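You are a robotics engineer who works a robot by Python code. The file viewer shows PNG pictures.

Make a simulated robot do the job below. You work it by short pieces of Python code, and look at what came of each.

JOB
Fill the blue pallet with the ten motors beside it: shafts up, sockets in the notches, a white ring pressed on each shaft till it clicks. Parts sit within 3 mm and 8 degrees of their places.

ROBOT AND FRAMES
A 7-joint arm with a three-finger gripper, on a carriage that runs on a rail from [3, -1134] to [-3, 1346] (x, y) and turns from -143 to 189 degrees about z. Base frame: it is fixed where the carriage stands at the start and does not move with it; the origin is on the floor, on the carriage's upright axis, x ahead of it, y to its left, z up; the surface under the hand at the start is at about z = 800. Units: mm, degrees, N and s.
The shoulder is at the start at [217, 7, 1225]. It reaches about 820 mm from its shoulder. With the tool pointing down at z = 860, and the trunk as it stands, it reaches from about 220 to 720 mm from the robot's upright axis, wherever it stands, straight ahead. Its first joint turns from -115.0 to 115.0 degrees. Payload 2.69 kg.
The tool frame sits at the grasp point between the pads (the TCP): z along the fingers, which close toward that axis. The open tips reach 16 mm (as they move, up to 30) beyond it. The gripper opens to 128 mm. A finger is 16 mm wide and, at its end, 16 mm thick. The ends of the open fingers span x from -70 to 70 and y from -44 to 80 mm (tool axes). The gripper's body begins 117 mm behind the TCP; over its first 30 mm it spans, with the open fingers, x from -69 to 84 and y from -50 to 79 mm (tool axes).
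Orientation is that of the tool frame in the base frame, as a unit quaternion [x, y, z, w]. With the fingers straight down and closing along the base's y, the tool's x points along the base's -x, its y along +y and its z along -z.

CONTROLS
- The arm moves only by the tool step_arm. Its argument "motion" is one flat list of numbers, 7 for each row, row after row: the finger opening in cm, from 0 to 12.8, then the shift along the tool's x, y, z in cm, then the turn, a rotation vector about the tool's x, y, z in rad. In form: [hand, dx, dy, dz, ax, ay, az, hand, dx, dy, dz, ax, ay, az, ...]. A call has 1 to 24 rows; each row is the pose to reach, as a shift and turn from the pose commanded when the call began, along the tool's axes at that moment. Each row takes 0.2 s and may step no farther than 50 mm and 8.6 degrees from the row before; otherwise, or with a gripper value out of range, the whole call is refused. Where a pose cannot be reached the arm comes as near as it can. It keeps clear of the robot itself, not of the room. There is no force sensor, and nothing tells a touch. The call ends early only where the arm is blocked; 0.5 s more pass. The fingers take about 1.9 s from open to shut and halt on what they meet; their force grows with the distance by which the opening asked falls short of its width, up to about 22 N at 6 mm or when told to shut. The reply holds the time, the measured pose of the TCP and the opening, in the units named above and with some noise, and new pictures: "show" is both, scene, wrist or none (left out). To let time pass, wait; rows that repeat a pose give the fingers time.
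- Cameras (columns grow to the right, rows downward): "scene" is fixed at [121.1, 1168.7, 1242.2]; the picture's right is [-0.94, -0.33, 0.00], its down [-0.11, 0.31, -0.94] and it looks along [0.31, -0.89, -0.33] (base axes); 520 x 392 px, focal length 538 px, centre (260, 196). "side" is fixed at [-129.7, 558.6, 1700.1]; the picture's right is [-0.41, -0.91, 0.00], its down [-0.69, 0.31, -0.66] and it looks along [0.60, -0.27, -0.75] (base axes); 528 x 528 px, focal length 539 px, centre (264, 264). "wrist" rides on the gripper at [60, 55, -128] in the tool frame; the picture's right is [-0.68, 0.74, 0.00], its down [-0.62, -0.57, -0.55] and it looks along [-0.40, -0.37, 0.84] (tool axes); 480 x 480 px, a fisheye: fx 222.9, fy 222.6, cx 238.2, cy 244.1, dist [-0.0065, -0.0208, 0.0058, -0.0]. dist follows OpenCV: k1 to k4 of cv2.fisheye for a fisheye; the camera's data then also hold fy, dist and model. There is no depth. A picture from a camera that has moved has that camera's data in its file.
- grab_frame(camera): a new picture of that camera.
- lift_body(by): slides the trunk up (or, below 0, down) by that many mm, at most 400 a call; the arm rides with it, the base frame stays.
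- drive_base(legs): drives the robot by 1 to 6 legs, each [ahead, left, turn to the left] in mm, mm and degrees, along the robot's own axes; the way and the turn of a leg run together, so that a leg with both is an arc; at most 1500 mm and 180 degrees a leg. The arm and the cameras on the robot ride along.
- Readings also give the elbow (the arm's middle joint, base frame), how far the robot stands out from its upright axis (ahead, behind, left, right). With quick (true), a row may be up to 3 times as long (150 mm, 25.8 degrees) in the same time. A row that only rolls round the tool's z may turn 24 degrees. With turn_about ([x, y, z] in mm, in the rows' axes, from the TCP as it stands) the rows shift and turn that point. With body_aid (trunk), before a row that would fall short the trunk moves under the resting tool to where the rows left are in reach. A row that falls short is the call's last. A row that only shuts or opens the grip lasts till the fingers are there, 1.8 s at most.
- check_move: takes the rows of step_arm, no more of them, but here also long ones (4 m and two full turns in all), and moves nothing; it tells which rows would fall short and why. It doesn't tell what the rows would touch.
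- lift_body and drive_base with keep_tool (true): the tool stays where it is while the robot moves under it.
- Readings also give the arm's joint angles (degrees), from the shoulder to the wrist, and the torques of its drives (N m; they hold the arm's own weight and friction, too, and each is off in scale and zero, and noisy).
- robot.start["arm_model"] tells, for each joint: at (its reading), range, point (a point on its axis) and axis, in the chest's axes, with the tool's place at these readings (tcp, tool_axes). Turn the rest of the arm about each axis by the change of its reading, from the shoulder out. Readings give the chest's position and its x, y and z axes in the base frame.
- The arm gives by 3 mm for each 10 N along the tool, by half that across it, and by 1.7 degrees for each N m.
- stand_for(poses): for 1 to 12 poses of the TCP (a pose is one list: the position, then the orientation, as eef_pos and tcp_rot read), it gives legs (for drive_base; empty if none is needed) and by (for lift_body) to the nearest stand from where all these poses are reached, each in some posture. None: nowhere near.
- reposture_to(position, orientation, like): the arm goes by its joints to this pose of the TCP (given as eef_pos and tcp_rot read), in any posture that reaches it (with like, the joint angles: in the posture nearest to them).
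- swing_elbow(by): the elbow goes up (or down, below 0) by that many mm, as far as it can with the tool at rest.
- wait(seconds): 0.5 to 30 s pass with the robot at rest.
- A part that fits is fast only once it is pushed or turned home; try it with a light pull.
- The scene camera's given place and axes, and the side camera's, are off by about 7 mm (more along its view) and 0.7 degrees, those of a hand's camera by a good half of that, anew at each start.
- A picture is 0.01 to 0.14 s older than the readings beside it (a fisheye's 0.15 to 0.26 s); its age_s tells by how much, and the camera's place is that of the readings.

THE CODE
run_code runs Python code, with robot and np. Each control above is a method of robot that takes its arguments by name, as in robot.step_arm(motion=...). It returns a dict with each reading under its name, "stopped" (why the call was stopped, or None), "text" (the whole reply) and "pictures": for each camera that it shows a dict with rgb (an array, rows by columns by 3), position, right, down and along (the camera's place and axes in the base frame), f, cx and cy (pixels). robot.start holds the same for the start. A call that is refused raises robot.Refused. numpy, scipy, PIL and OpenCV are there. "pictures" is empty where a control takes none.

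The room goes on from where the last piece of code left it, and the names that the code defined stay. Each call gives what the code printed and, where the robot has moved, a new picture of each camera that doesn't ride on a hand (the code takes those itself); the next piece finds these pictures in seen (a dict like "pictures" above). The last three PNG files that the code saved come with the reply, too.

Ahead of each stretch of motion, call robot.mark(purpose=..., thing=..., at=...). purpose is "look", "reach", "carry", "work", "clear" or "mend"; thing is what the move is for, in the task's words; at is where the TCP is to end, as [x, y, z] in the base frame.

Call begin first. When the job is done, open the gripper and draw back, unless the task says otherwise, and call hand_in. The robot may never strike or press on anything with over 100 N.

Request:
begin()

```text
The code runs in /workdir/runs/start0.
time: 0.0
eef_pos: [644.3, -5.2, 1056.9]
tcp_rot: [-0.001, 1.0, -0.001, 0.001]
finger_gap: 128.2
joint angles: [-2.4, 3.9, 41.0, 82.9, -17.9, 65.8, -19.4]
joint torques: [0.48, 0.1, -15.51, -6.14, 0.29, 0.13, 0.21]
elbow: [432.3, 2.6, 1438.5]
trunk travel left (down, up): [-862.0, 128.0]
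robot x, y, heading: [2.6, 0.5, -0.0]
stands out: [725.0, 219.0, 1556.0, 1345.0]
chest position: [-0.7, -0.0, 1243.8]
chest axes: [[1.0, 0.0, 0.0], [0.0, 1.0, 0.0], [0.0, 0.0, 1.0]]
at 0 s; pictures: scene, side
```

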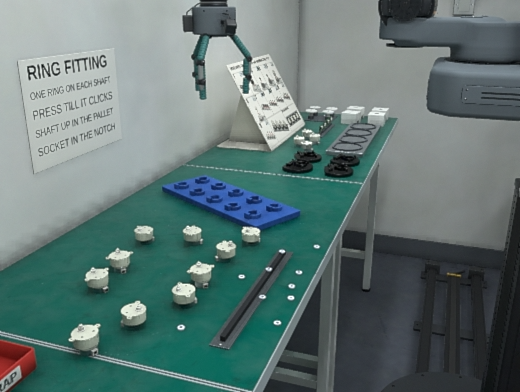

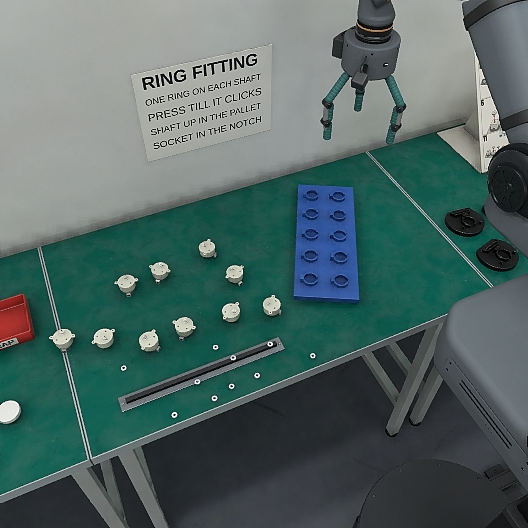

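```python
import numpy as np, cv2, json
from PIL import Image
print({k:(v if k!='pictures' else list(v)) for k,v in robot.start.items()})
P=robot.start['pictures']
for k,v in P.items():
    print(k,{a:b for a,b in v.items() if a!='rgb'})
w=robot.grab_frame(camera='wrist')
print(w.keys())
print({a:b for a,b in w['pictures']['wrist'].items() if a!='rgb'})
def save(rgb,name,box=None,s=2):
    im=Image.fromarray(np.asarray(rgb).astype(np.uint8))
    if box: im=im.crop(box)
    im=im.resize((int(im.width*s),int(im.height*s)),Image.BICUBIC); im.save(name)
save(w['pictures']['wrist']['rgb'],'w.png')
save(P['side']['rgb'],'side.png',(30,160,380,440),4)
save(P['scene']['rgb'],'scene.png',(40,160,360,380),4)
```

```text
{'stopped': None, 'text': 'time: 0.0\neef_pos: [644.3, -5.2, 1056.9]\ntcp_rot: [-0.001, 1.0, -0.001, 0.001]\nfinger_gap: 128.2\njoint angles: [-2.4, 3.9, 41.0, 82.9, -17.9, 65.8, -19.4]\njoint torques: [0.48, 0.1, -15.51, -6.14, 0.29, 0.13, 0.21]\nelbow: [432.3, 2.6, 1438.5]\ntrunk travel left (down, up): [-862.0, 128.0]\nrobot x, y, heading: [2.6, 0.5, -0.0]\nstands out: [725.0, 219.0, 1556.0, 1345.0]\nchest position: [-0.7, -0.0, 1243.8]\nchest axes: [[1.0, 0.0, 0.0], [0.0, 1.0, 0.0], [0.0, 0.0, 1.0]]', 'time': 0.0, 'eef_pos': [644.3, -5.2, 1056.9], 'tcp_rot': [-0.001, 1.0, -0.001, 0.001], 'finger_gap': 128.2, 'joint angles': [-2.4, 3.9, 41.0, 82.9, -17.9, 65.8, -19.4], 'joint torques': [0.48, 0.1, -15.51, -6.14, 0.29, 0.13, 0.21], 'elbow': [432.3, 2.6, 1438.5], 'trunk travel left (down, up)': [-862.0, 128.0], 'robot x, y, heading': [2.6, 0.5, -0.0], 'stands out': [725.0, 219.0, 1556.0, 1345.0], 'chest position': [-0.7, -0.0, 1243.8], 'chest axes': [[1.0, 0.0, 0.0], [0.0, 1.0, 0.0], [0.0, 0.0, 1.0]], 'pictures': ['scene', 'wrist', 'side'], 'arm_model': {'at': [-2.43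, 3.88, 41.01, 82.9, -17.92, 65.78, -19.36], 'range': [[-112.0, 112.0], [-135.0, 135.0], [-18.0, 155.0], [2.0, 147.0], [-164.0, 164.0], [-164.0, 164.0], [-172.0, 172.0]], 'point': [[60.0, 0.0, -100.0], [216.9, 6.7, -20.0], [216.9, 6.7, 0.0], [431.8, 1.3, 193.7], [513.2, -0.8, 181.2], [644.7, -4.1, 92.8], [644.7, -4.1, 22.8]], 'axis': [[0.0, 0.0, -1.0], [0.0, 0.0, -1.0], [0.0252, 0.9997, 0.0], [0.0252, 0.9997, 0.0], [0.8297, -0.0209, -0.5578], [0.2871, 0.8169, -0.5002], [0.0, 0.0, -1.0]], 'slides': [False, False, False, False, False, False, False], 'tcp': [644.7, -4.1, -187.2], 'tool_axes': [[-1.0, 0.0, 0.0], [0.0, 1.0, 0.0], [0.0, 0.0, -1.0]]}}
scene {'position': array([ 121.1, 1168.7, 1242.2]), 'right': array([-0.9427, -0.3336,  0.    ]), 'down': array([-0.1113,  0.3146, -0.9427]), 'along': array([ 0.3145, -0.8887, -0.3337]), 'f': 538.5, 'cx': 260.0, 'cy': 196.0, 'age_s': 0.111}
wrist {'position': array([ 585.9,   50.2, 1184.8]), 'right': array([ 0.6764,  0.7365, -0.0025]), 'down': array([ 0.6161, -0.564 ,  0.5497]), 'along': array([ 0.4035, -0.3734, -0.8353]), 'f': 222.9, 'cx': 238.2, 'cy': 244.1, 'fy': 222.6, 'dist': array([-0.0065, -0.0208,  0.0058, -0.    ]), 'model': 'fisheye', 'age_s': 0.199}
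side {'position': array([-129.7,  558.6, 1700.1]), 'right': array([-0.4109, -0.9117,  0.    ]), 'down': array([-0.6855,  0.309 , -0.6593]), 'along': array([ 0.6011, -0.2709, -0.7519]), 'f': 539.3, 'cx': 264.0, 'cy': 264.0, 'age_s': 0.098}
dict_keys(['stopped', 'text', 'taken', 'pictures'])
{'position': array([ 585.9,   50.2, 1184.8]), 'right': array([ 0.6764,  0.7365, -0.0025]), 'down': array([ 0.6161, -0.564 ,  0.5497]), 'along': array([ 0.4035, -0.3734, -0.8353]), 'f': 222.9, 'cx': 238.2, 'cy': 244.1, 'fy': 222.6, 'dist': array([-0.0065, -0.0208,  0.0058, -0.    ]), 'model': 'fisheye', 'age_s': 0.199}
at 0 s; pictures: w.png, side.png, scene.png
```

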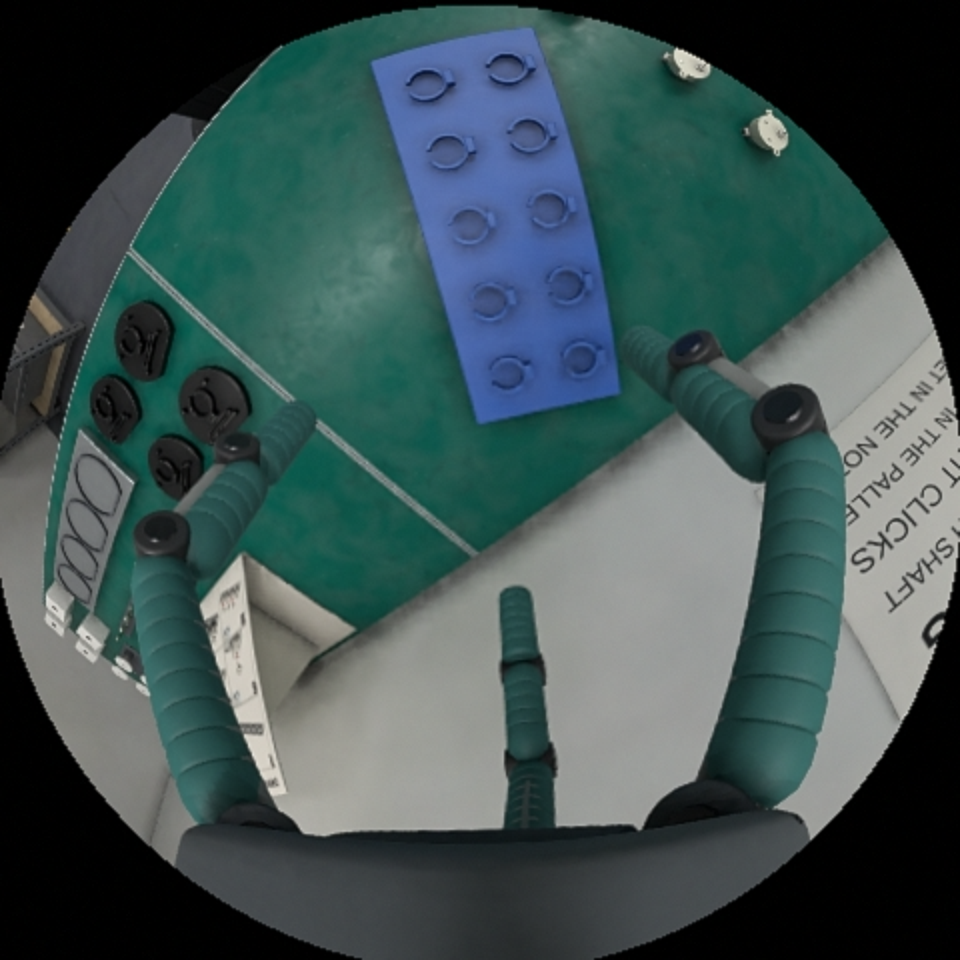

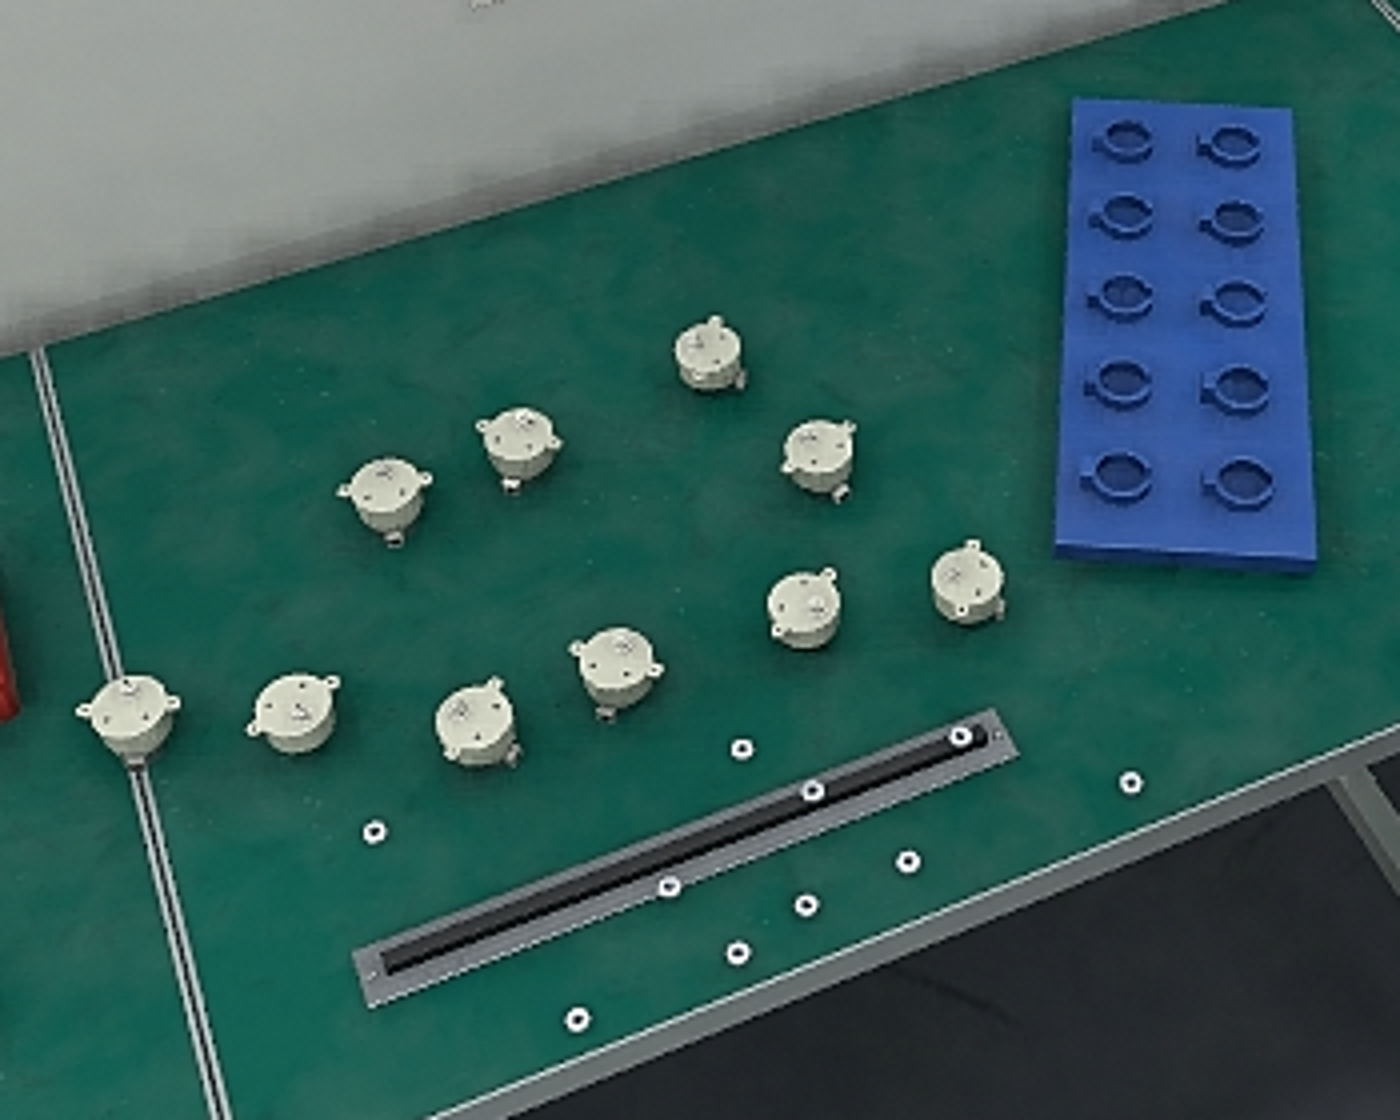

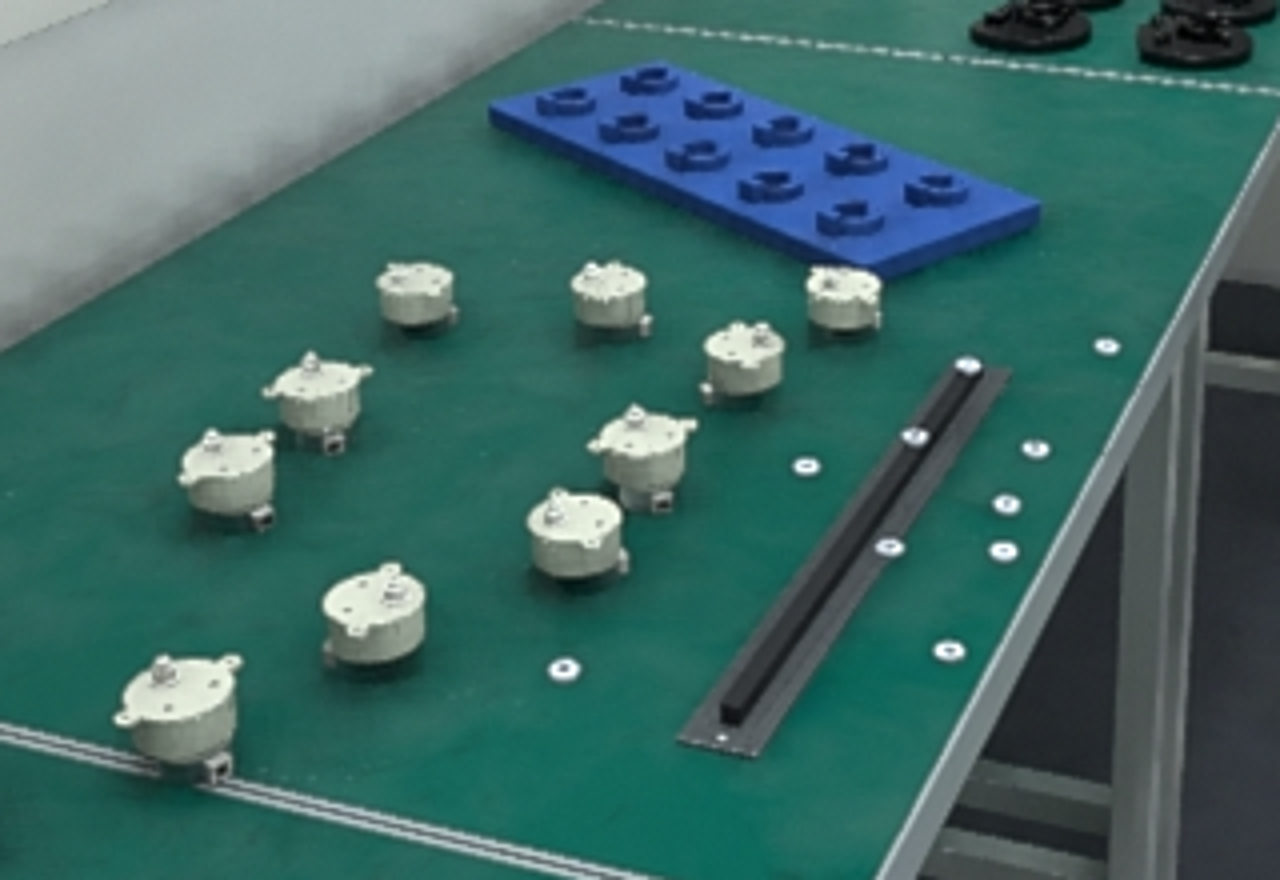

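```python
def avg(cam,n=10):
    fr=[robot.grab_frame(camera=cam)['pictures'][cam] for i in range(n)]
    p=dict(fr[-1]); p['rgb']=np.mean([f['rgb'].astype(float) for f in fr],0)
    for k in ['position','right','down','along']: p[k]=np.mean([f[k] for f in fr],0)
    return p
S0=avg('side',12); C0=avg('scene',12); W0=avg('wrist',12)
def save(rgb,name,box=None,s=2,gain=1):
    a=np.asarray(rgb,dtype=np.float32)
    if box: a=a[box[1]:box[3],box[0]:box[2]]
    a=cv2.resize(a,None,fx=s,fy=s,interpolation=cv2.INTER_CUBIC)
    Image.fromarray(np.clip(a*gain,0,255).astype(np.uint8)).save(name)
save(W0['rgb'],'w.png',(180,5,320,220),6,1.3)
save(S0['rgb'],'side.png',(110,230,290,360),8)
save(C0['rgb'],'scene.png',(60,215,280,365),6)
print(robot.grab_frame(camera='wrist')['text'])
```

```text
taken
at 0 s; pictures: w.png, side.png, scene.png
```

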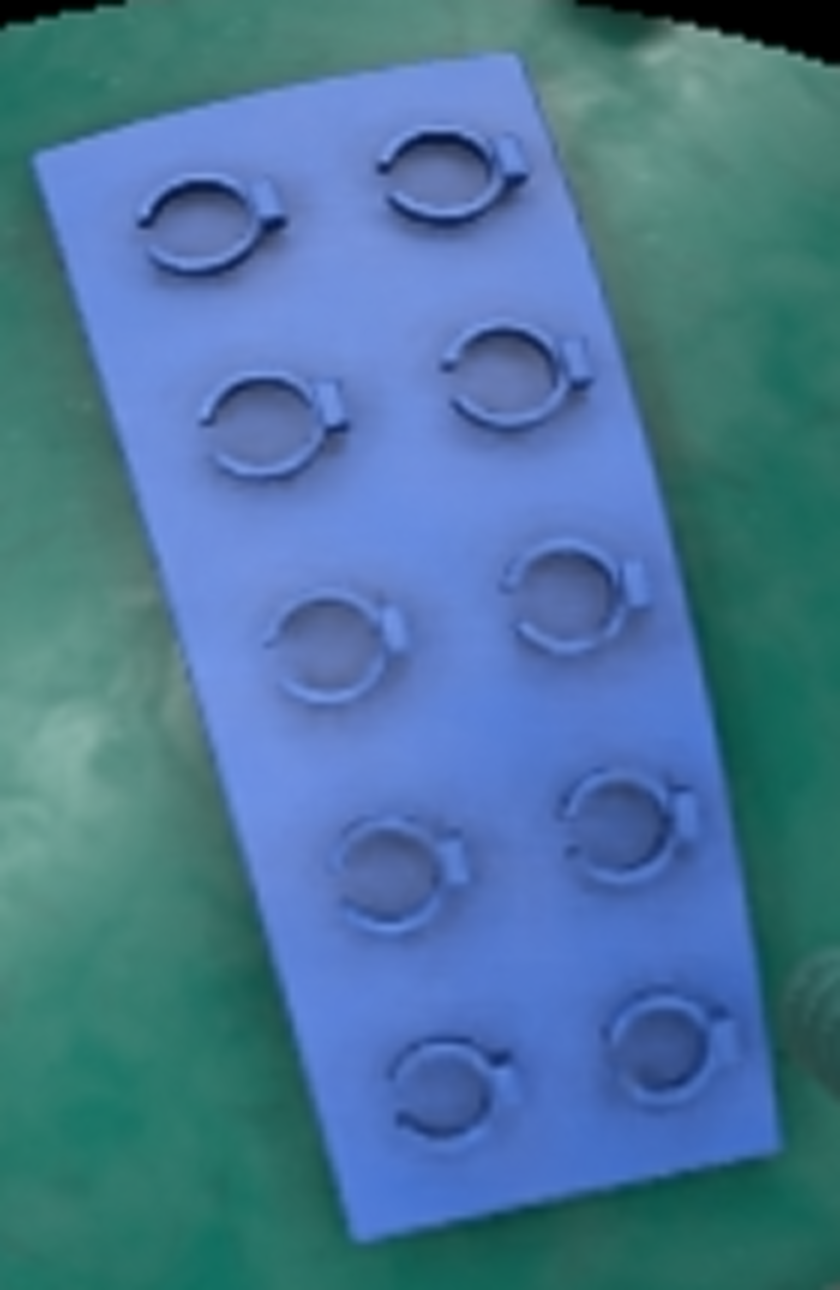

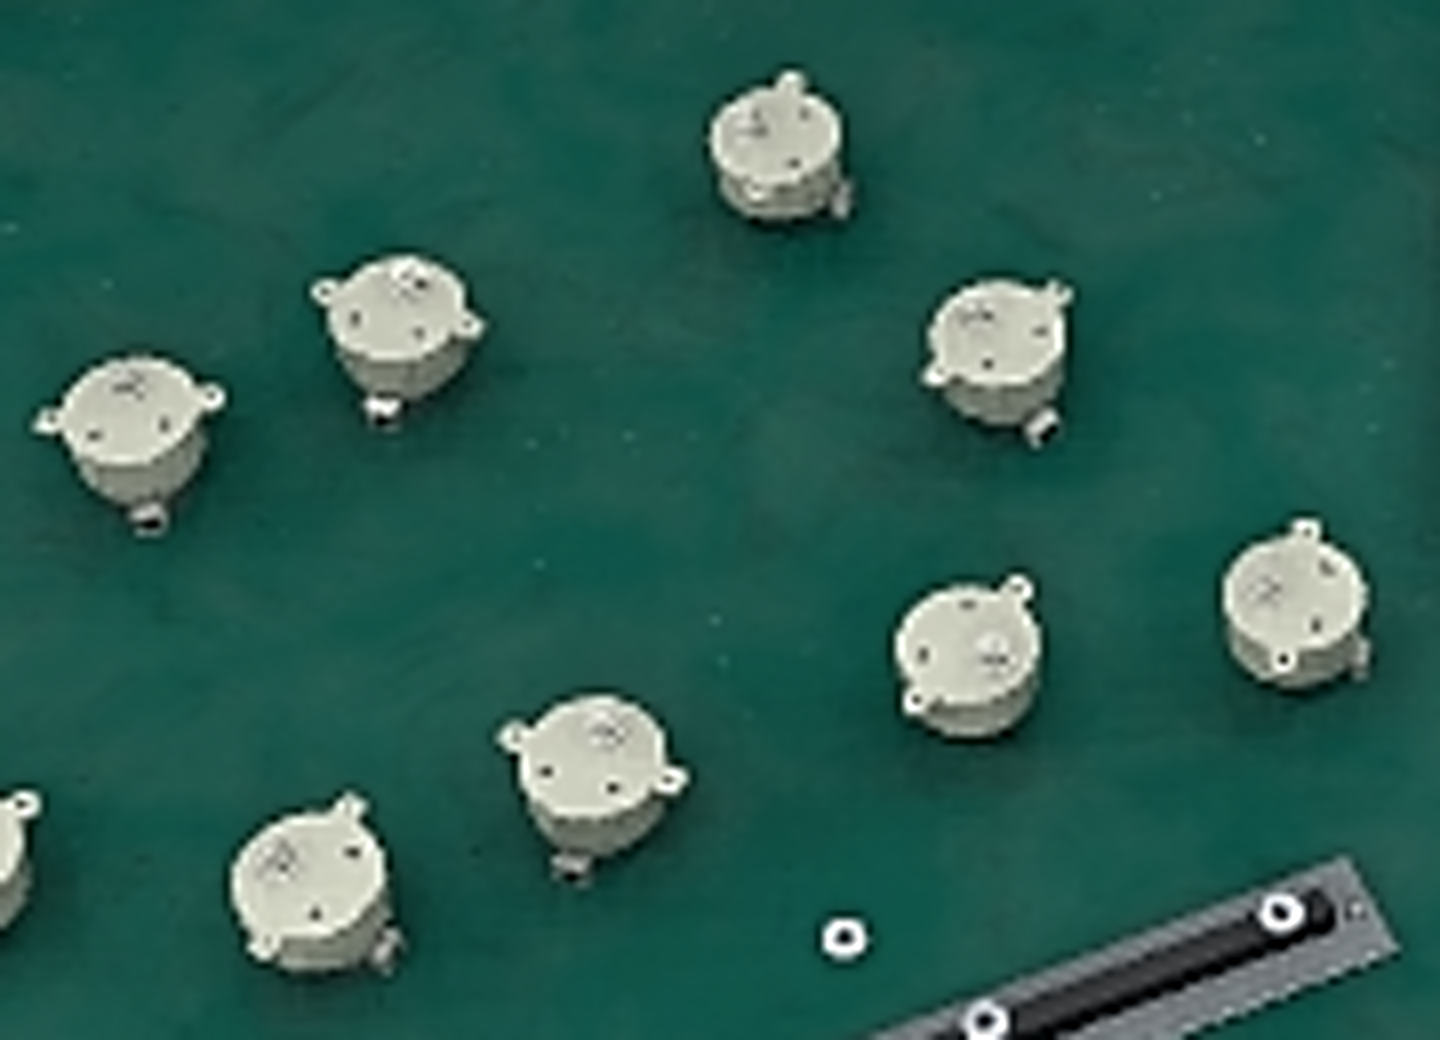

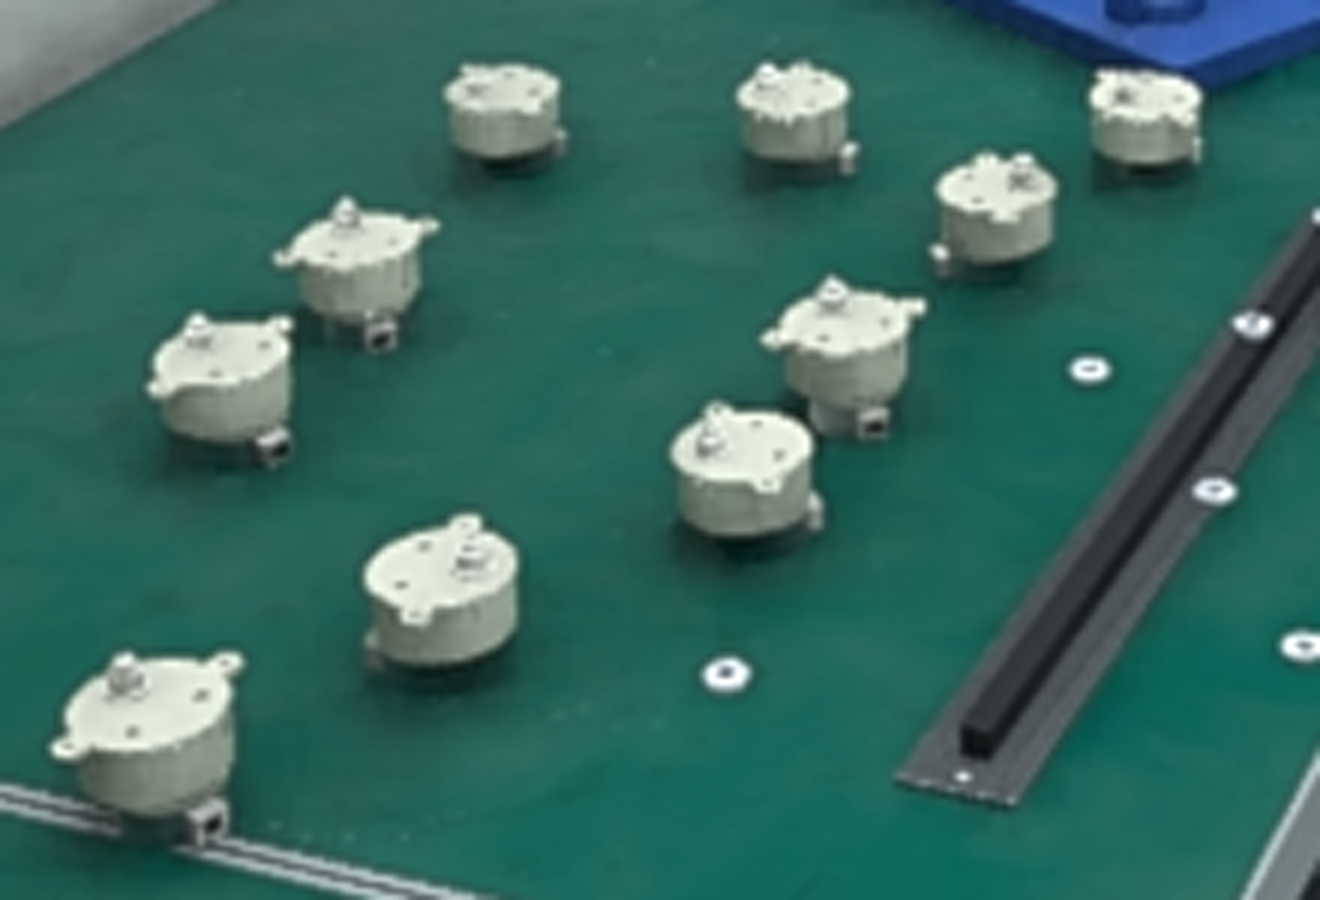

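```python
from scipy.spatial.transform import Rotation as Rot
from scipy.optimize import least_squares
from scipy import ndimage as ndi
def Rm(p):
    M=np.array([p['right'],p['down'],p['along']],float)
    U,_,Vt=np.linalg.svd(M); return U@Vt
def proj(p,X):
    X=np.asarray(X,float); c=(X-p['position'])@Rm(p).T
    if p.get('model')=='fisheye':
        r=np.hypot(c[...,0],c[...,1]); th=np.arctan2(r,c[...,2]); k=p['dist']
        td=th*(1+k[0]*th**2+k[1]*th**4+k[2]*th**6+k[3]*th**8); s=td/np.maximum(r,1e-9)
        return np.stack([p['cx']+p['f']*c[...,0]*s,p['cy']+p['fy']*c[...,1]*s],-1)
    return np.stack([p['cx']+p['f']*c[...,0]/c[...,2],p['cy']+p['f']*c[...,1]/c[...,2]],-1)
def ray(p,uv):
    uv=np.asarray(uv,float)
    x=(uv[...,0]-p['cx'])/p['f']; y=(uv[...,1]-p['cy'])/p.get('fy',p['f'])
    if p.get('model')=='fisheye':
        td=np.hypot(x,y); th=td.copy(); k=p['dist']
        for i in range(12): th=td/(1+k[0]*th**2+k[1]*th**4+k[2]*th**6+k[3]*th**8)
        s=np.sin(th)/np.maximum(td,1e-9); d=np.stack([x*s,y*s,np.cos(th)],-1)
    else:
        d=np.stack([x,y,np.ones_like(x)],-1); d/=np.linalg.norm(d,axis=-1,keepdims=True)
    return d@Rm(p)
def onz(p,uv,z):
    d=ray(p,uv); t=(z-p['position'][2])/d[...,2]; return p['position']+d*t[...,None]
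def tri(obs):
    A=np.zeros((3,3)); b=np.zeros(3)
    for p,uv in obs:
        d=ray(p,uv); M=np.eye(3)-np.outer(d,d); A+=M; b+=M@p['position']
    X=np.linalg.solve(A,b); return X,[np.round(proj(p,X)-uv,1) for p,uv in obs]
def blob(p,uv,r=5):
    u,v=int(round(uv[0])),int(round(uv[1])); a=p['rgb'][v-r:v+r+1,u-r:u+r+1,0]
    m=ndi.binary_fill_holes(a>150); w=np.clip((a-100)/130,0,1); w=np.maximum(w,ndi.binary_erosion(m)*1.0)
    yy,xx=np.mgrid[v-r:v+r+1,u-r:u+r+1]
    return np.array([(w*xx).sum(),(w*yy).sum()])/w.sum(), w.sum()
rs=[(374,831),(741,748),(812,790),(960,737),(668,886),(1130,782),(908,861),(806,905),(738,952),(577,1019)]
rc=[(564,669),(806,466),(915,437),(968,366),(889,547),(1106,346),(1035,449),(1006,504),(1003,551),(949,651)]
ringS=[];ringC=[]
for a,b in zip(rs,rc):
    ua,wa=blob(S0,(30+a[0]/4-.5,160+a[1]/4-.5)); ub,wb=blob(C0,(40+b[0]/4-.5,160+b[1]/4-.5))
    ringS.append(ua);ringC.append(ub)
    X,e=tri([(S0,ua),(C0,ub)]); print(np.round(X,1),e,round(wa,1),round(wb,1))
def ortho(p,c,half,z,res=0.25):
    # top view: picture up=+x, left=+y
    hx,hy=(half,half) if np.isscalar(half) else half
    xs=c[0]+np.arange(hx,-hx,-res); ys=c[1]+np.arange(hy,-hy,-res)
    X=np.stack([*np.meshgrid(xs,ys,indexing='ij'),np.full((len(xs),len(ys)),float(z))],-1)
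    uv=proj(p,X).astype(np.float32)
    return cv2.remap(np.asarray(p['rgb'],np.float32),uv[...,0],uv[...,1],cv2.INTER_CUBIC)
save(S0['rgb'],'side.png',(285,175,370,310),9,1.4)
save(C0['rgb'],'scene.png',(155,168,305,235),9,1.4)
save(W0['rgb'],'w.png',(320,10,410,90),12,1.)
```

```text
[449.4 585.3 813.1] [array([0.5, 1.3]), array([-1.5, -1.1])] 20.9 26.9
[424.1 412.  811. ] [array([0.3, 0.8]), array([-0.8, -0.6])] 19.2 15.8
[382.1 391.9 822.4] [array([0.2, 0.6]), array([-0.6, -0.4])] 22.7 14.3
[382.  314.9 821. ] [array([0.1, 0.4]), array([-0.3, -0.2])] 22.9 13.7
[366.5 469.9 814.9] [array([0.3, 0.8]), array([-0.8, -0.6])] 25.3 18.4
[332.8 248.7 808.9] [array([0.1, 0.1]), array([-0.1, -0.1])] 20.1 12.6
[336.4 363.2 809.8] [array([0.2, 0.4]), array([-0.4, -0.3])] 22.3 14.5
[334.5 415.  810.6] [array([0.2, 0.5]), array([-0.5, -0.3])] 21.0 18.1
[324.8 452.  810.9] [array([0.2, 0.5]), array([-0.5, -0.3])] 23.0 20.4
[323.1 527.8 812.1] [array([0.2, 0.6]), array([-0.7, -0.5])] 24.7 22.7
at 0 s; pictures: side.png, scene.png, w.png
```

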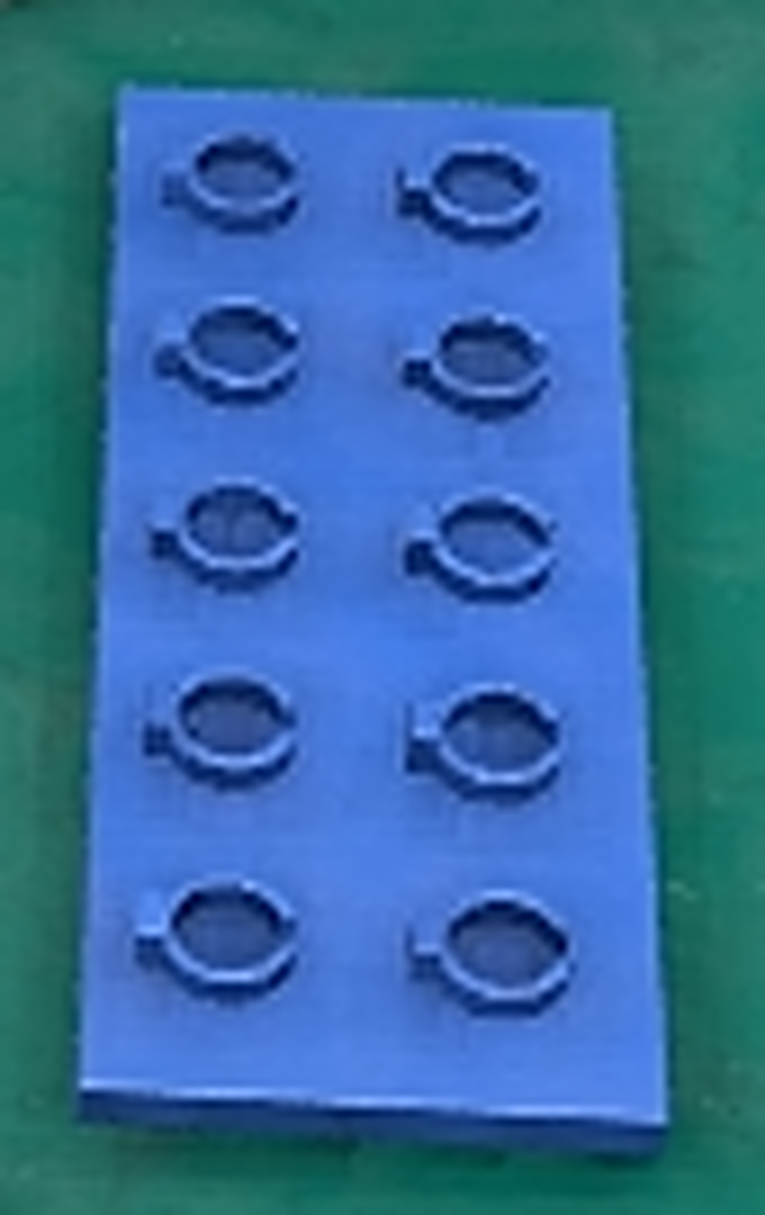

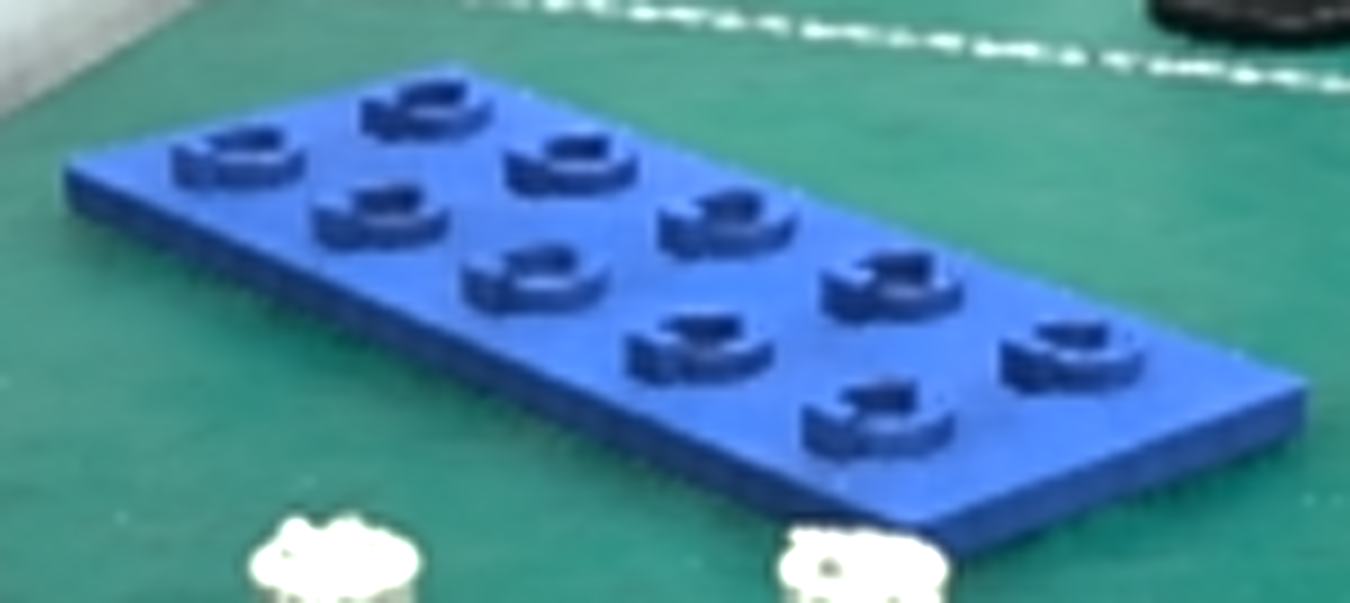

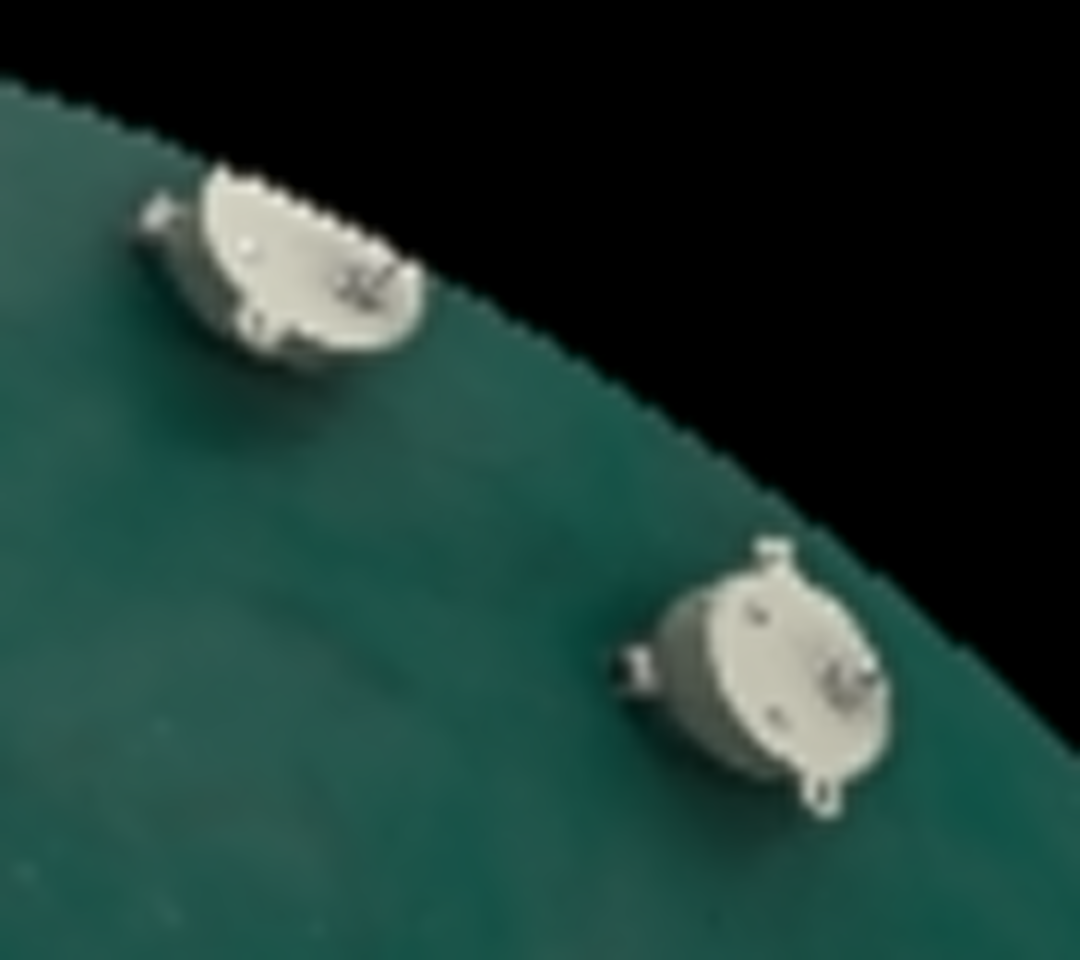

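```python
save(S0['rgb'],'side.png',(305,10,425,155),8,1.2)
save(C0['rgb'],'scene.png',(170,0,270,110),10,1.2)
save(S0['rgb'],'w.png',(105,330,325,430),6,1.2)
for X in [(644.3,-5.2,1056.9),(644.3,-5.2+72,1056.9-8),(644.3+62.3,-5.2-36,1056.9-8),(644.3-62.3,-5.2-36,1056.9-8)]:
    print(X,(proj(S0,X)-[305,10]+.5)*8,(proj(C0,X)-[170,0]+.5)*10,(proj(W0,X)+.5)*2)
```

```text
(644.3, -5.2, 1056.9) [443.56291872 936.62497312] [474.03146358 892.5370615 ] [474.50546678 480.11616917]
(644.3, 66.8, 1048.9) [ 192.80332167 1032.11598335] [345.11276746 972.67031086] [639.48472373 339.69445814]
(706.5999999999999, -41.2, 1048.9) [435.17227764 805.88392365] [301.6460231  892.89109407] [509.89639311 602.51956978]
(582.0, -41.2, 1048.9) [ 692.37248007 1061.80519708] [775.61656282 918.3255356 ] [281.27393451 417.28127897]
at 0 s; pictures: side.png, scene.png, w.png
```

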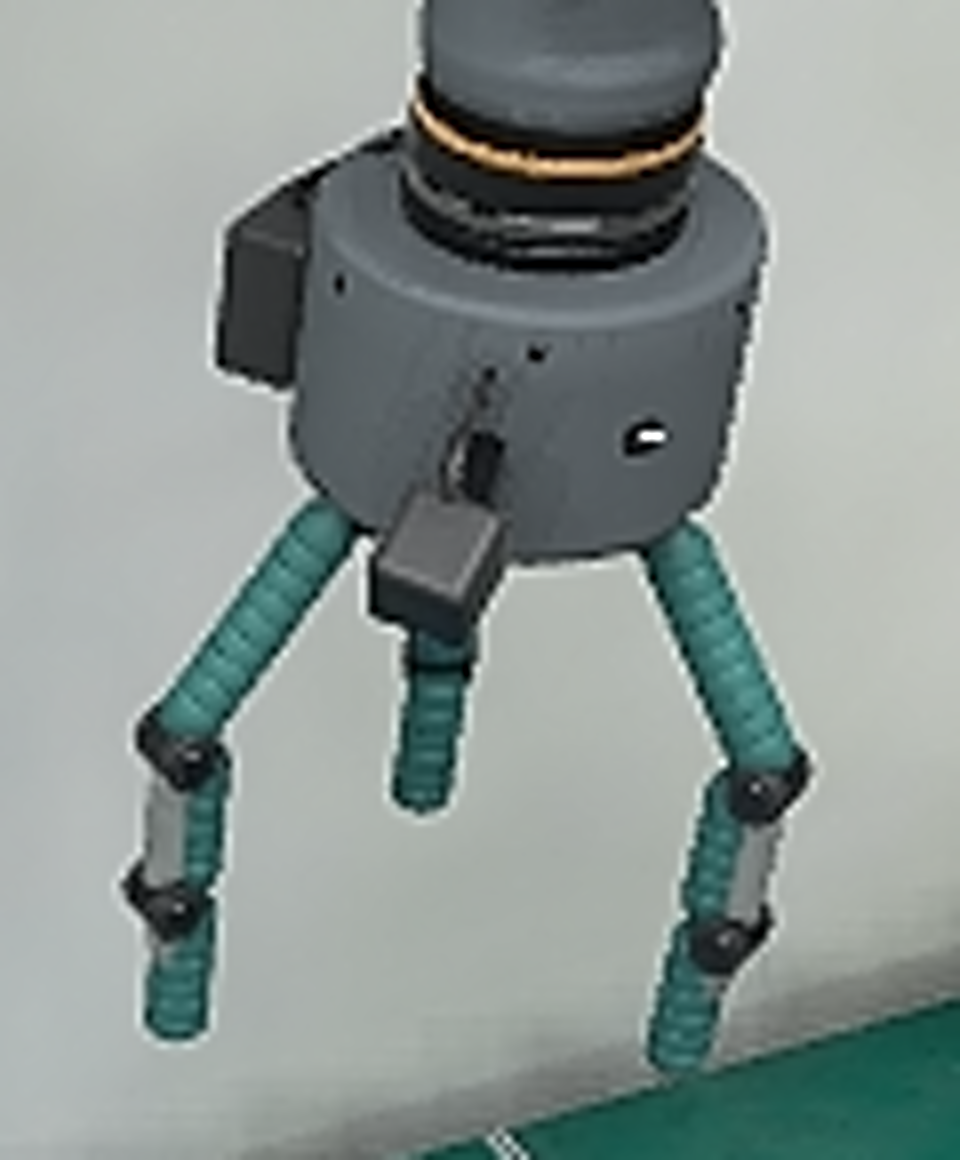

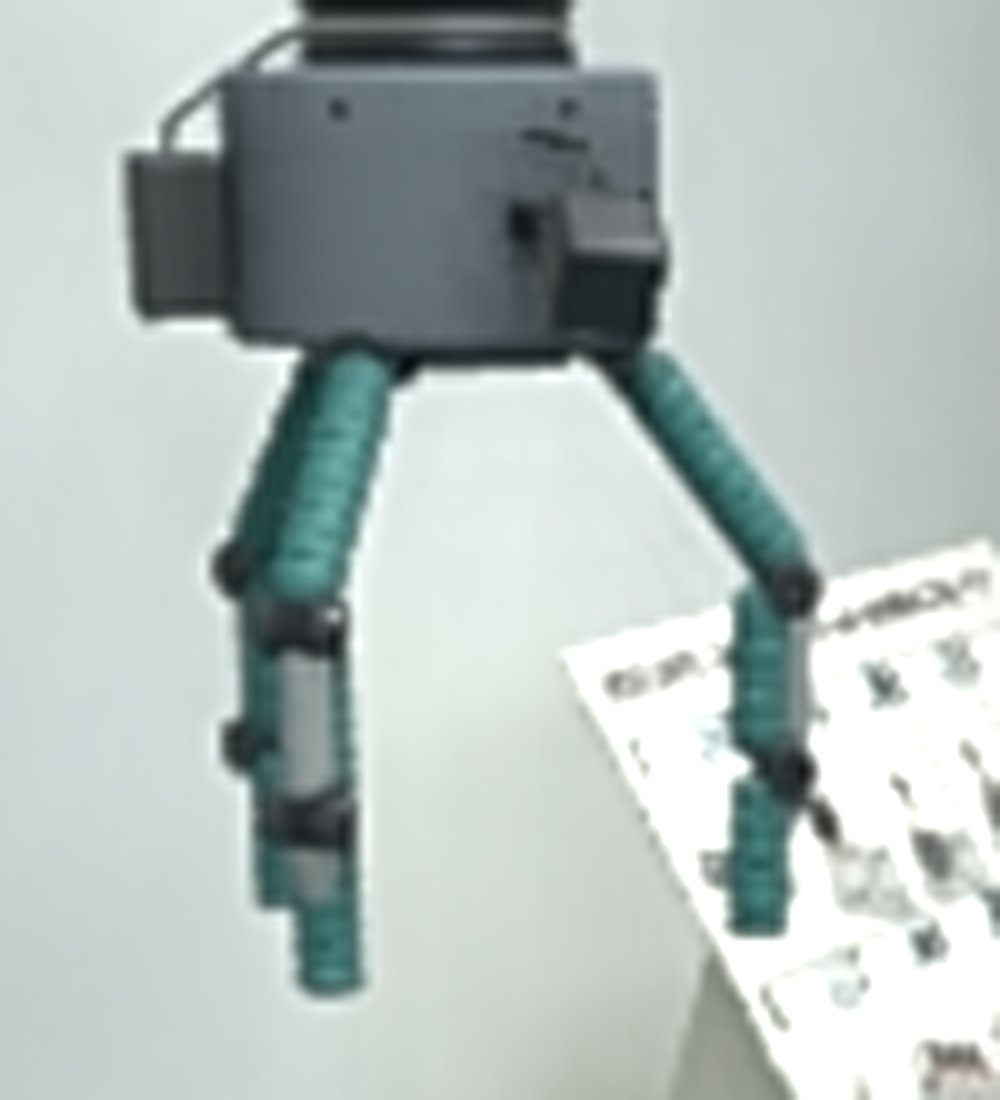

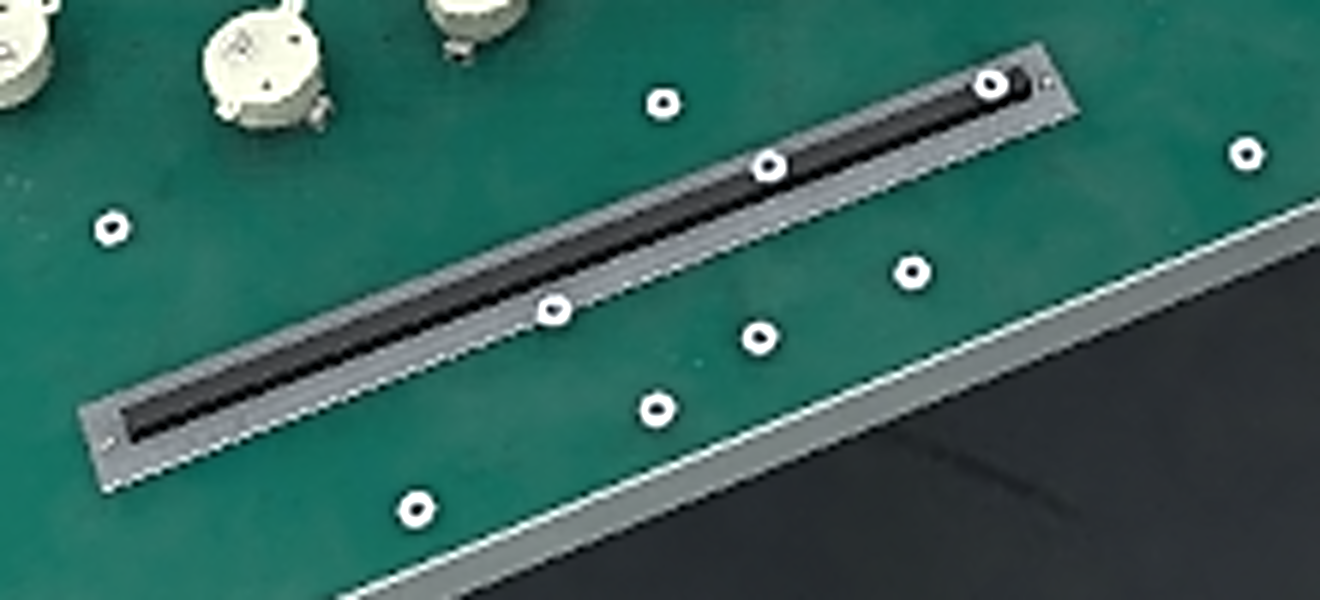

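```python
def px(p,box,s): return np.array([box[0]+p[0]/s-.5,box[1]+p[1]/s-.5])
obs={} # name -> {cam:uv}
def add(n,c,uv): obs.setdefault(n,{})[c]=np.array(uv,float)
for i in range(10): add(f'r{i}','S',ringS[i]); add(f'r{i}','C',ringC[i])
for n,a,b,c in [('pFL',(119,87),(64,165),(782,1152)),('pFR',(612,108),(455,62),(356,1243)),('pNL',(78,1087),None,(520,52)),('pNR',(668,1122),(1308,385),(33,157))]:
    add(n,'S',px(a,(285,175),9)); add(n,'W',px(c,(180,5),6))
    if b: add(n,'C',px(b,(155,168),9))
nS=[[(232,927),(236,718),(240,525),(243,340),(244,170)],[(508,938),(499,730),(495,535),(491,352),(485,183)]]
nW=[[(437,175),(504,374),(565,595),(617,825),(660,1050)],[(198,223),(264,425),(327,645),(387,875),(443,1090)]]
for r in range(2):
    for k in range(5):
        add(f'n{r}{k}','S',px(nS[r][k],(285,175),9)); add(f'n{r}{k}','W',px(nW[r][k],(180,5),6))
eS={'a':[(790,82),(757,190)],'b':[(1060,293),(935,375)],'c':[(1305,528),(1283,660)],'d':[(1018,588),(916,700)],'e':[(672,778),(513,738)],'f':[(349,806),(263,944)],'g':[(472,324),(324,291)],'h':[(212,397),(48,420)]}
eC={'a':[(470,70),(535,108)],'b':[(800,68),(785,117)],'c':[(1105,76),(1187,120)],'d':[(986,160),(1003,215)],'e':[(915,305),(773,339)],'f':[(716,411),(768,485)],'g':[(428,225),(285,258)],'h':[(282,324),(160,388)]}
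for k in eS:
    for j in range(2):
        add(f'm{k}{j}','S',px(eS[k][j],(110,230),8)); add(f'm{k}{j}','C',px(eC[k][j],(60,215),6))
for k,a,b in [('i',[(333,682),(253,730)],[(465,523),(414,614)]),('j',[(173,703),(84,711)],[(230,662),(64,747)])]:
    for j in range(2):
        add(f'm{k}{j}','S',px(a[j],(30,160),4)); add(f'm{k}{j}','C',px(b[j],(60,215),6))
add('ma0','W',px((822,795),(320,10),12)); add('ma1','W',px((773,552),(320,10),12)); add('mb0','W',px((258,325),(320,10),12))
# finger tip ends
tips={'t0':((644.3,66.8,1040.9),(176,1025),(330,985)),'t1':((706.6,-41.2,1040.9),(421,797),None),'t2':((582,-41.2,1040.9),(677,1058),(757,928))}
def adj(p,d):
    q=dict(p); R=Rm(p)@Rot.from_rotvec(np.radians(d[3:6])).as_matrix().T
    q['position']=p['position']+d[:3]; q['right'],q['down'],q['along']=R; return q
cams={'S':S0,'C':C0,'W':W0}; names=list(obs)
X0=np.array([tri([(cams[c],uv) for c,uv in obs[n].items()])[0] for n in names])
def res(x):
    cc={c:adj(cams[c],x[6*i:6*i+6]) for i,c in enumerate('SCW')}; X=x[18:].reshape(-1,3); r=[]
    for n,Xi in zip(names,X):
        for c,uv in obs[n].items(): r+=list((proj(cc[c],Xi)-uv)/(0.15 if n[0]=='r' else 0.35))
    D=dict(zip(names,X))
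    for grp in [[f'r{i}' for i in (0,1,5,6,7,8,9)],[n for n in names if n[0]=='p'],[n for n in names if n[0]=='n'],[n for n in names if n[0]=='m']]:
        z=np.array([D[n][2] for n in grp]); r+=list((z-z.mean())/0.2)
    for t,(Xt,a,b) in tips.items():
        r+=list((proj(cc['S'],Xt)-px(a,(305,10),8))/0.7)
        if b: r+=list((proj(cc['C'],Xt)-px(b,(170,0),10))/0.7)
    r+=list(x[:18]/np.array([5,5,5,.45,.45,.45]*2+[3,3,3,.3,.3,.3]))
    return np.array(r)
sol=least_squares(res,np.r_[np.zeros(18),X0.ravel()],loss='soft_l1')
print(np.round(sol.x[:18].reshape(3,6),2),np.sqrt(np.mean(sol.fun**2)))
D=dict(zip(names,sol.x[18:].reshape(-1,3)))
for n in names: print(n,np.round(D[n],1))
S1,C1,W1=[adj(cams[c],sol.x[6*i:6*i+6]) for i,c in enumerate('SCW')]
for k in 'abcdefghij':
    a,b=D[f'm{k}0'],D[f'm{k}1']; print(k,np.round((a+b)/2,1),np.linalg.norm(a-b).round(1),np.degrees(np.arctan2(*(a-b)[[1,0]])).round(1))
```

```text
[[ 3.08 -3.62 -8.24 -0.24  0.41  0.1 ]
 [-1.59  6.55  0.06  0.12  0.19 -0.17]
 [-3.08  0.15  1.59  0.08  0.13 -0.  ]] 0.423884955890851
r0 [449.5 579.1 800.1]
r1 [422.6 405.6 800.1]
r2 [380.2 385.5 812.2]
r3 [379.6 308.6 811.5]
r4 [364.9 463.3 803.7]
r5 [329.8 242.5 800.1]
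r6 [333.8 356.8 800.1]
r7 [332.3 408.4 800.1]
r8 [322.7 445.3 800.1]
r9 [321.5 521.  800.2]
pFL [773.4  52.4 812.9]
pFR [710.1 -66.8 812.9]
pNL [465.6 217.3 812.9]
pNR [402.3  98.8 812.9]
n00 [487.5 166.2 821.8]
n01 [545.4 135.7 821.8]
n02 [602.9 104.9 821.8]
n03 [660.9  73.7 821.9]
n04 [719.7  42.4 821.8]
n10 [457.7 110.3 821.9]
n11 [516.   79.8 821.8]
n12 [573.2  48.8 821.9]
n13 [631.1  17.2 821.9]
n14 [688.3 -13.  821.9]
ma0 [672.5 325.4 826.1]
ma1 [636.6 347.  826.2]
mb0 [570.7 287.4 826.1]
mb1 [557.3 327.2 826.2]
mc0 [473.2 260.4 826.1]
mc1 [437.1 282.9 826.1]
md0 [484.7 334.1 826.1]
md1 [463.8 369.7 826.1]
me0 [465.2 431.8 826.1]
me1 [493.1 463.4 826.1]
mf0 [489.3 505.2 826.1]
mf1 [459.6 534.7 826.1]
mg0 [622.3 432.4 826.1]
mg1 [649.5 464.8 826.1]
mh0 [625.8 501.2 826.2]
mh1 [635.6 542.3 826.1]
mi0 [521.5 576.1 826.1]
mi1 [510.4 616.6 826.2]
mj0 [539.6 647.8 826.2]
mj1 [553.7 687.8 826.1]
a [654.5 336.2 826.1] 41.9 -31.0
b [564.  307.3 826.2] 42.0 -71.3
c [455.2 271.6 826.1] 42.5 -31.9
d [474.2 351.9 826.1] 41.3 -59.6
e [479.1 447.6 826.1] 42.1 -131.4
f [474.5 519.9 826.1] 41.8 -44.8
g [635.9 448.6 826.1] 42.3 -129.9
h [630.7 521.8 826.1] 42.3 -103.4
i [515.9 596.3 826.1] 42.1 -74.7
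j [546.7 667.8 826.1] 42.4 -109.4
at 0 s; pictures: none, as the robot has not moved
```

```python
for uv in [(40,247),(200,198),(366,152)]: print('wall',onz(S1,np.array(uv,float),797.5).round(0))
for uv in [(90,459),(300,375),(440,318)]: print('front',onz(S1,np.array(uv,float),797.5).round(0))
R0=np.diag([-1.,1.,-1.])
def Rt(psi): return Rot.from_euler('z',psi,degrees=True).as_matrix()@R0
def quat(psi): return [float(v) for v in Rot.from_matrix(Rt(psi)).as_quat()]
cmd={'p':np.array([644.2,-4.8,1056.8]),'psi':0.,'g':128.}
def rows_from(pts,c=None):
    c=c or cmd; R=Rt(c['psi']); out=[]
    for x,y,z,psi,g in pts:
        d=R.T@(np.array([x,y,z])-c['p'])/10
        out+=[float(np.clip(g/10,0,12.8)),*map(float,d),0.,0.,float(-np.radians(psi-c['psi']))]
    return out
for T in [(455,272,842,88,60),(720,42,858,92,40),(724,50,875,92,12),(724,50,910,92,12),(688,-13,858,92,40),(564,307,842,49,60),(330,242,826,92,20)]:
    r=robot.check_move(motion=rows_from([T])); print(T,r['text'])
print(robot.stand_for(poses=[[720,42,858]+quat(92),[724,50,900]+quat(92),[688,-13,858]+quat(92),[455,272,842]+quat(88),[564,307,842]+quat(49),[330,242,826]+quat(92)])['text'])
print(robot.stand_for(poses=[[724,50,870]+quat(92),[688,-13,858]+quat(92),[547,668,842]+quat(11),[631,522,842]+quat(17),[330,242,826]+quat(92)])['text'])
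```

```text
wall [829. 672. 798.]
wall [839. 287. 798.]
wall [ 832. -182.  798.]
front [304. 673. 798.]
front [302. 282. 798.]
front [303. -35. 798.]
(455, 272, 842, 88, 60) every row is in reach
(720, 42, 858, 92, 40) every row is in reach
(724, 50, 875, 92, 12) every row is in reach
(724, 50, 910, 92, 12) every row is in reach
(688, -13, 858, 92, 40) every row is in reach
(564, 307, 842, 49, 60) every row is in reach
(330, 242, 826, 92, 20) every row is in reach
legs: []
by: -100.0
legs: None
by: None
at 0 s; pictures: scene, side
```

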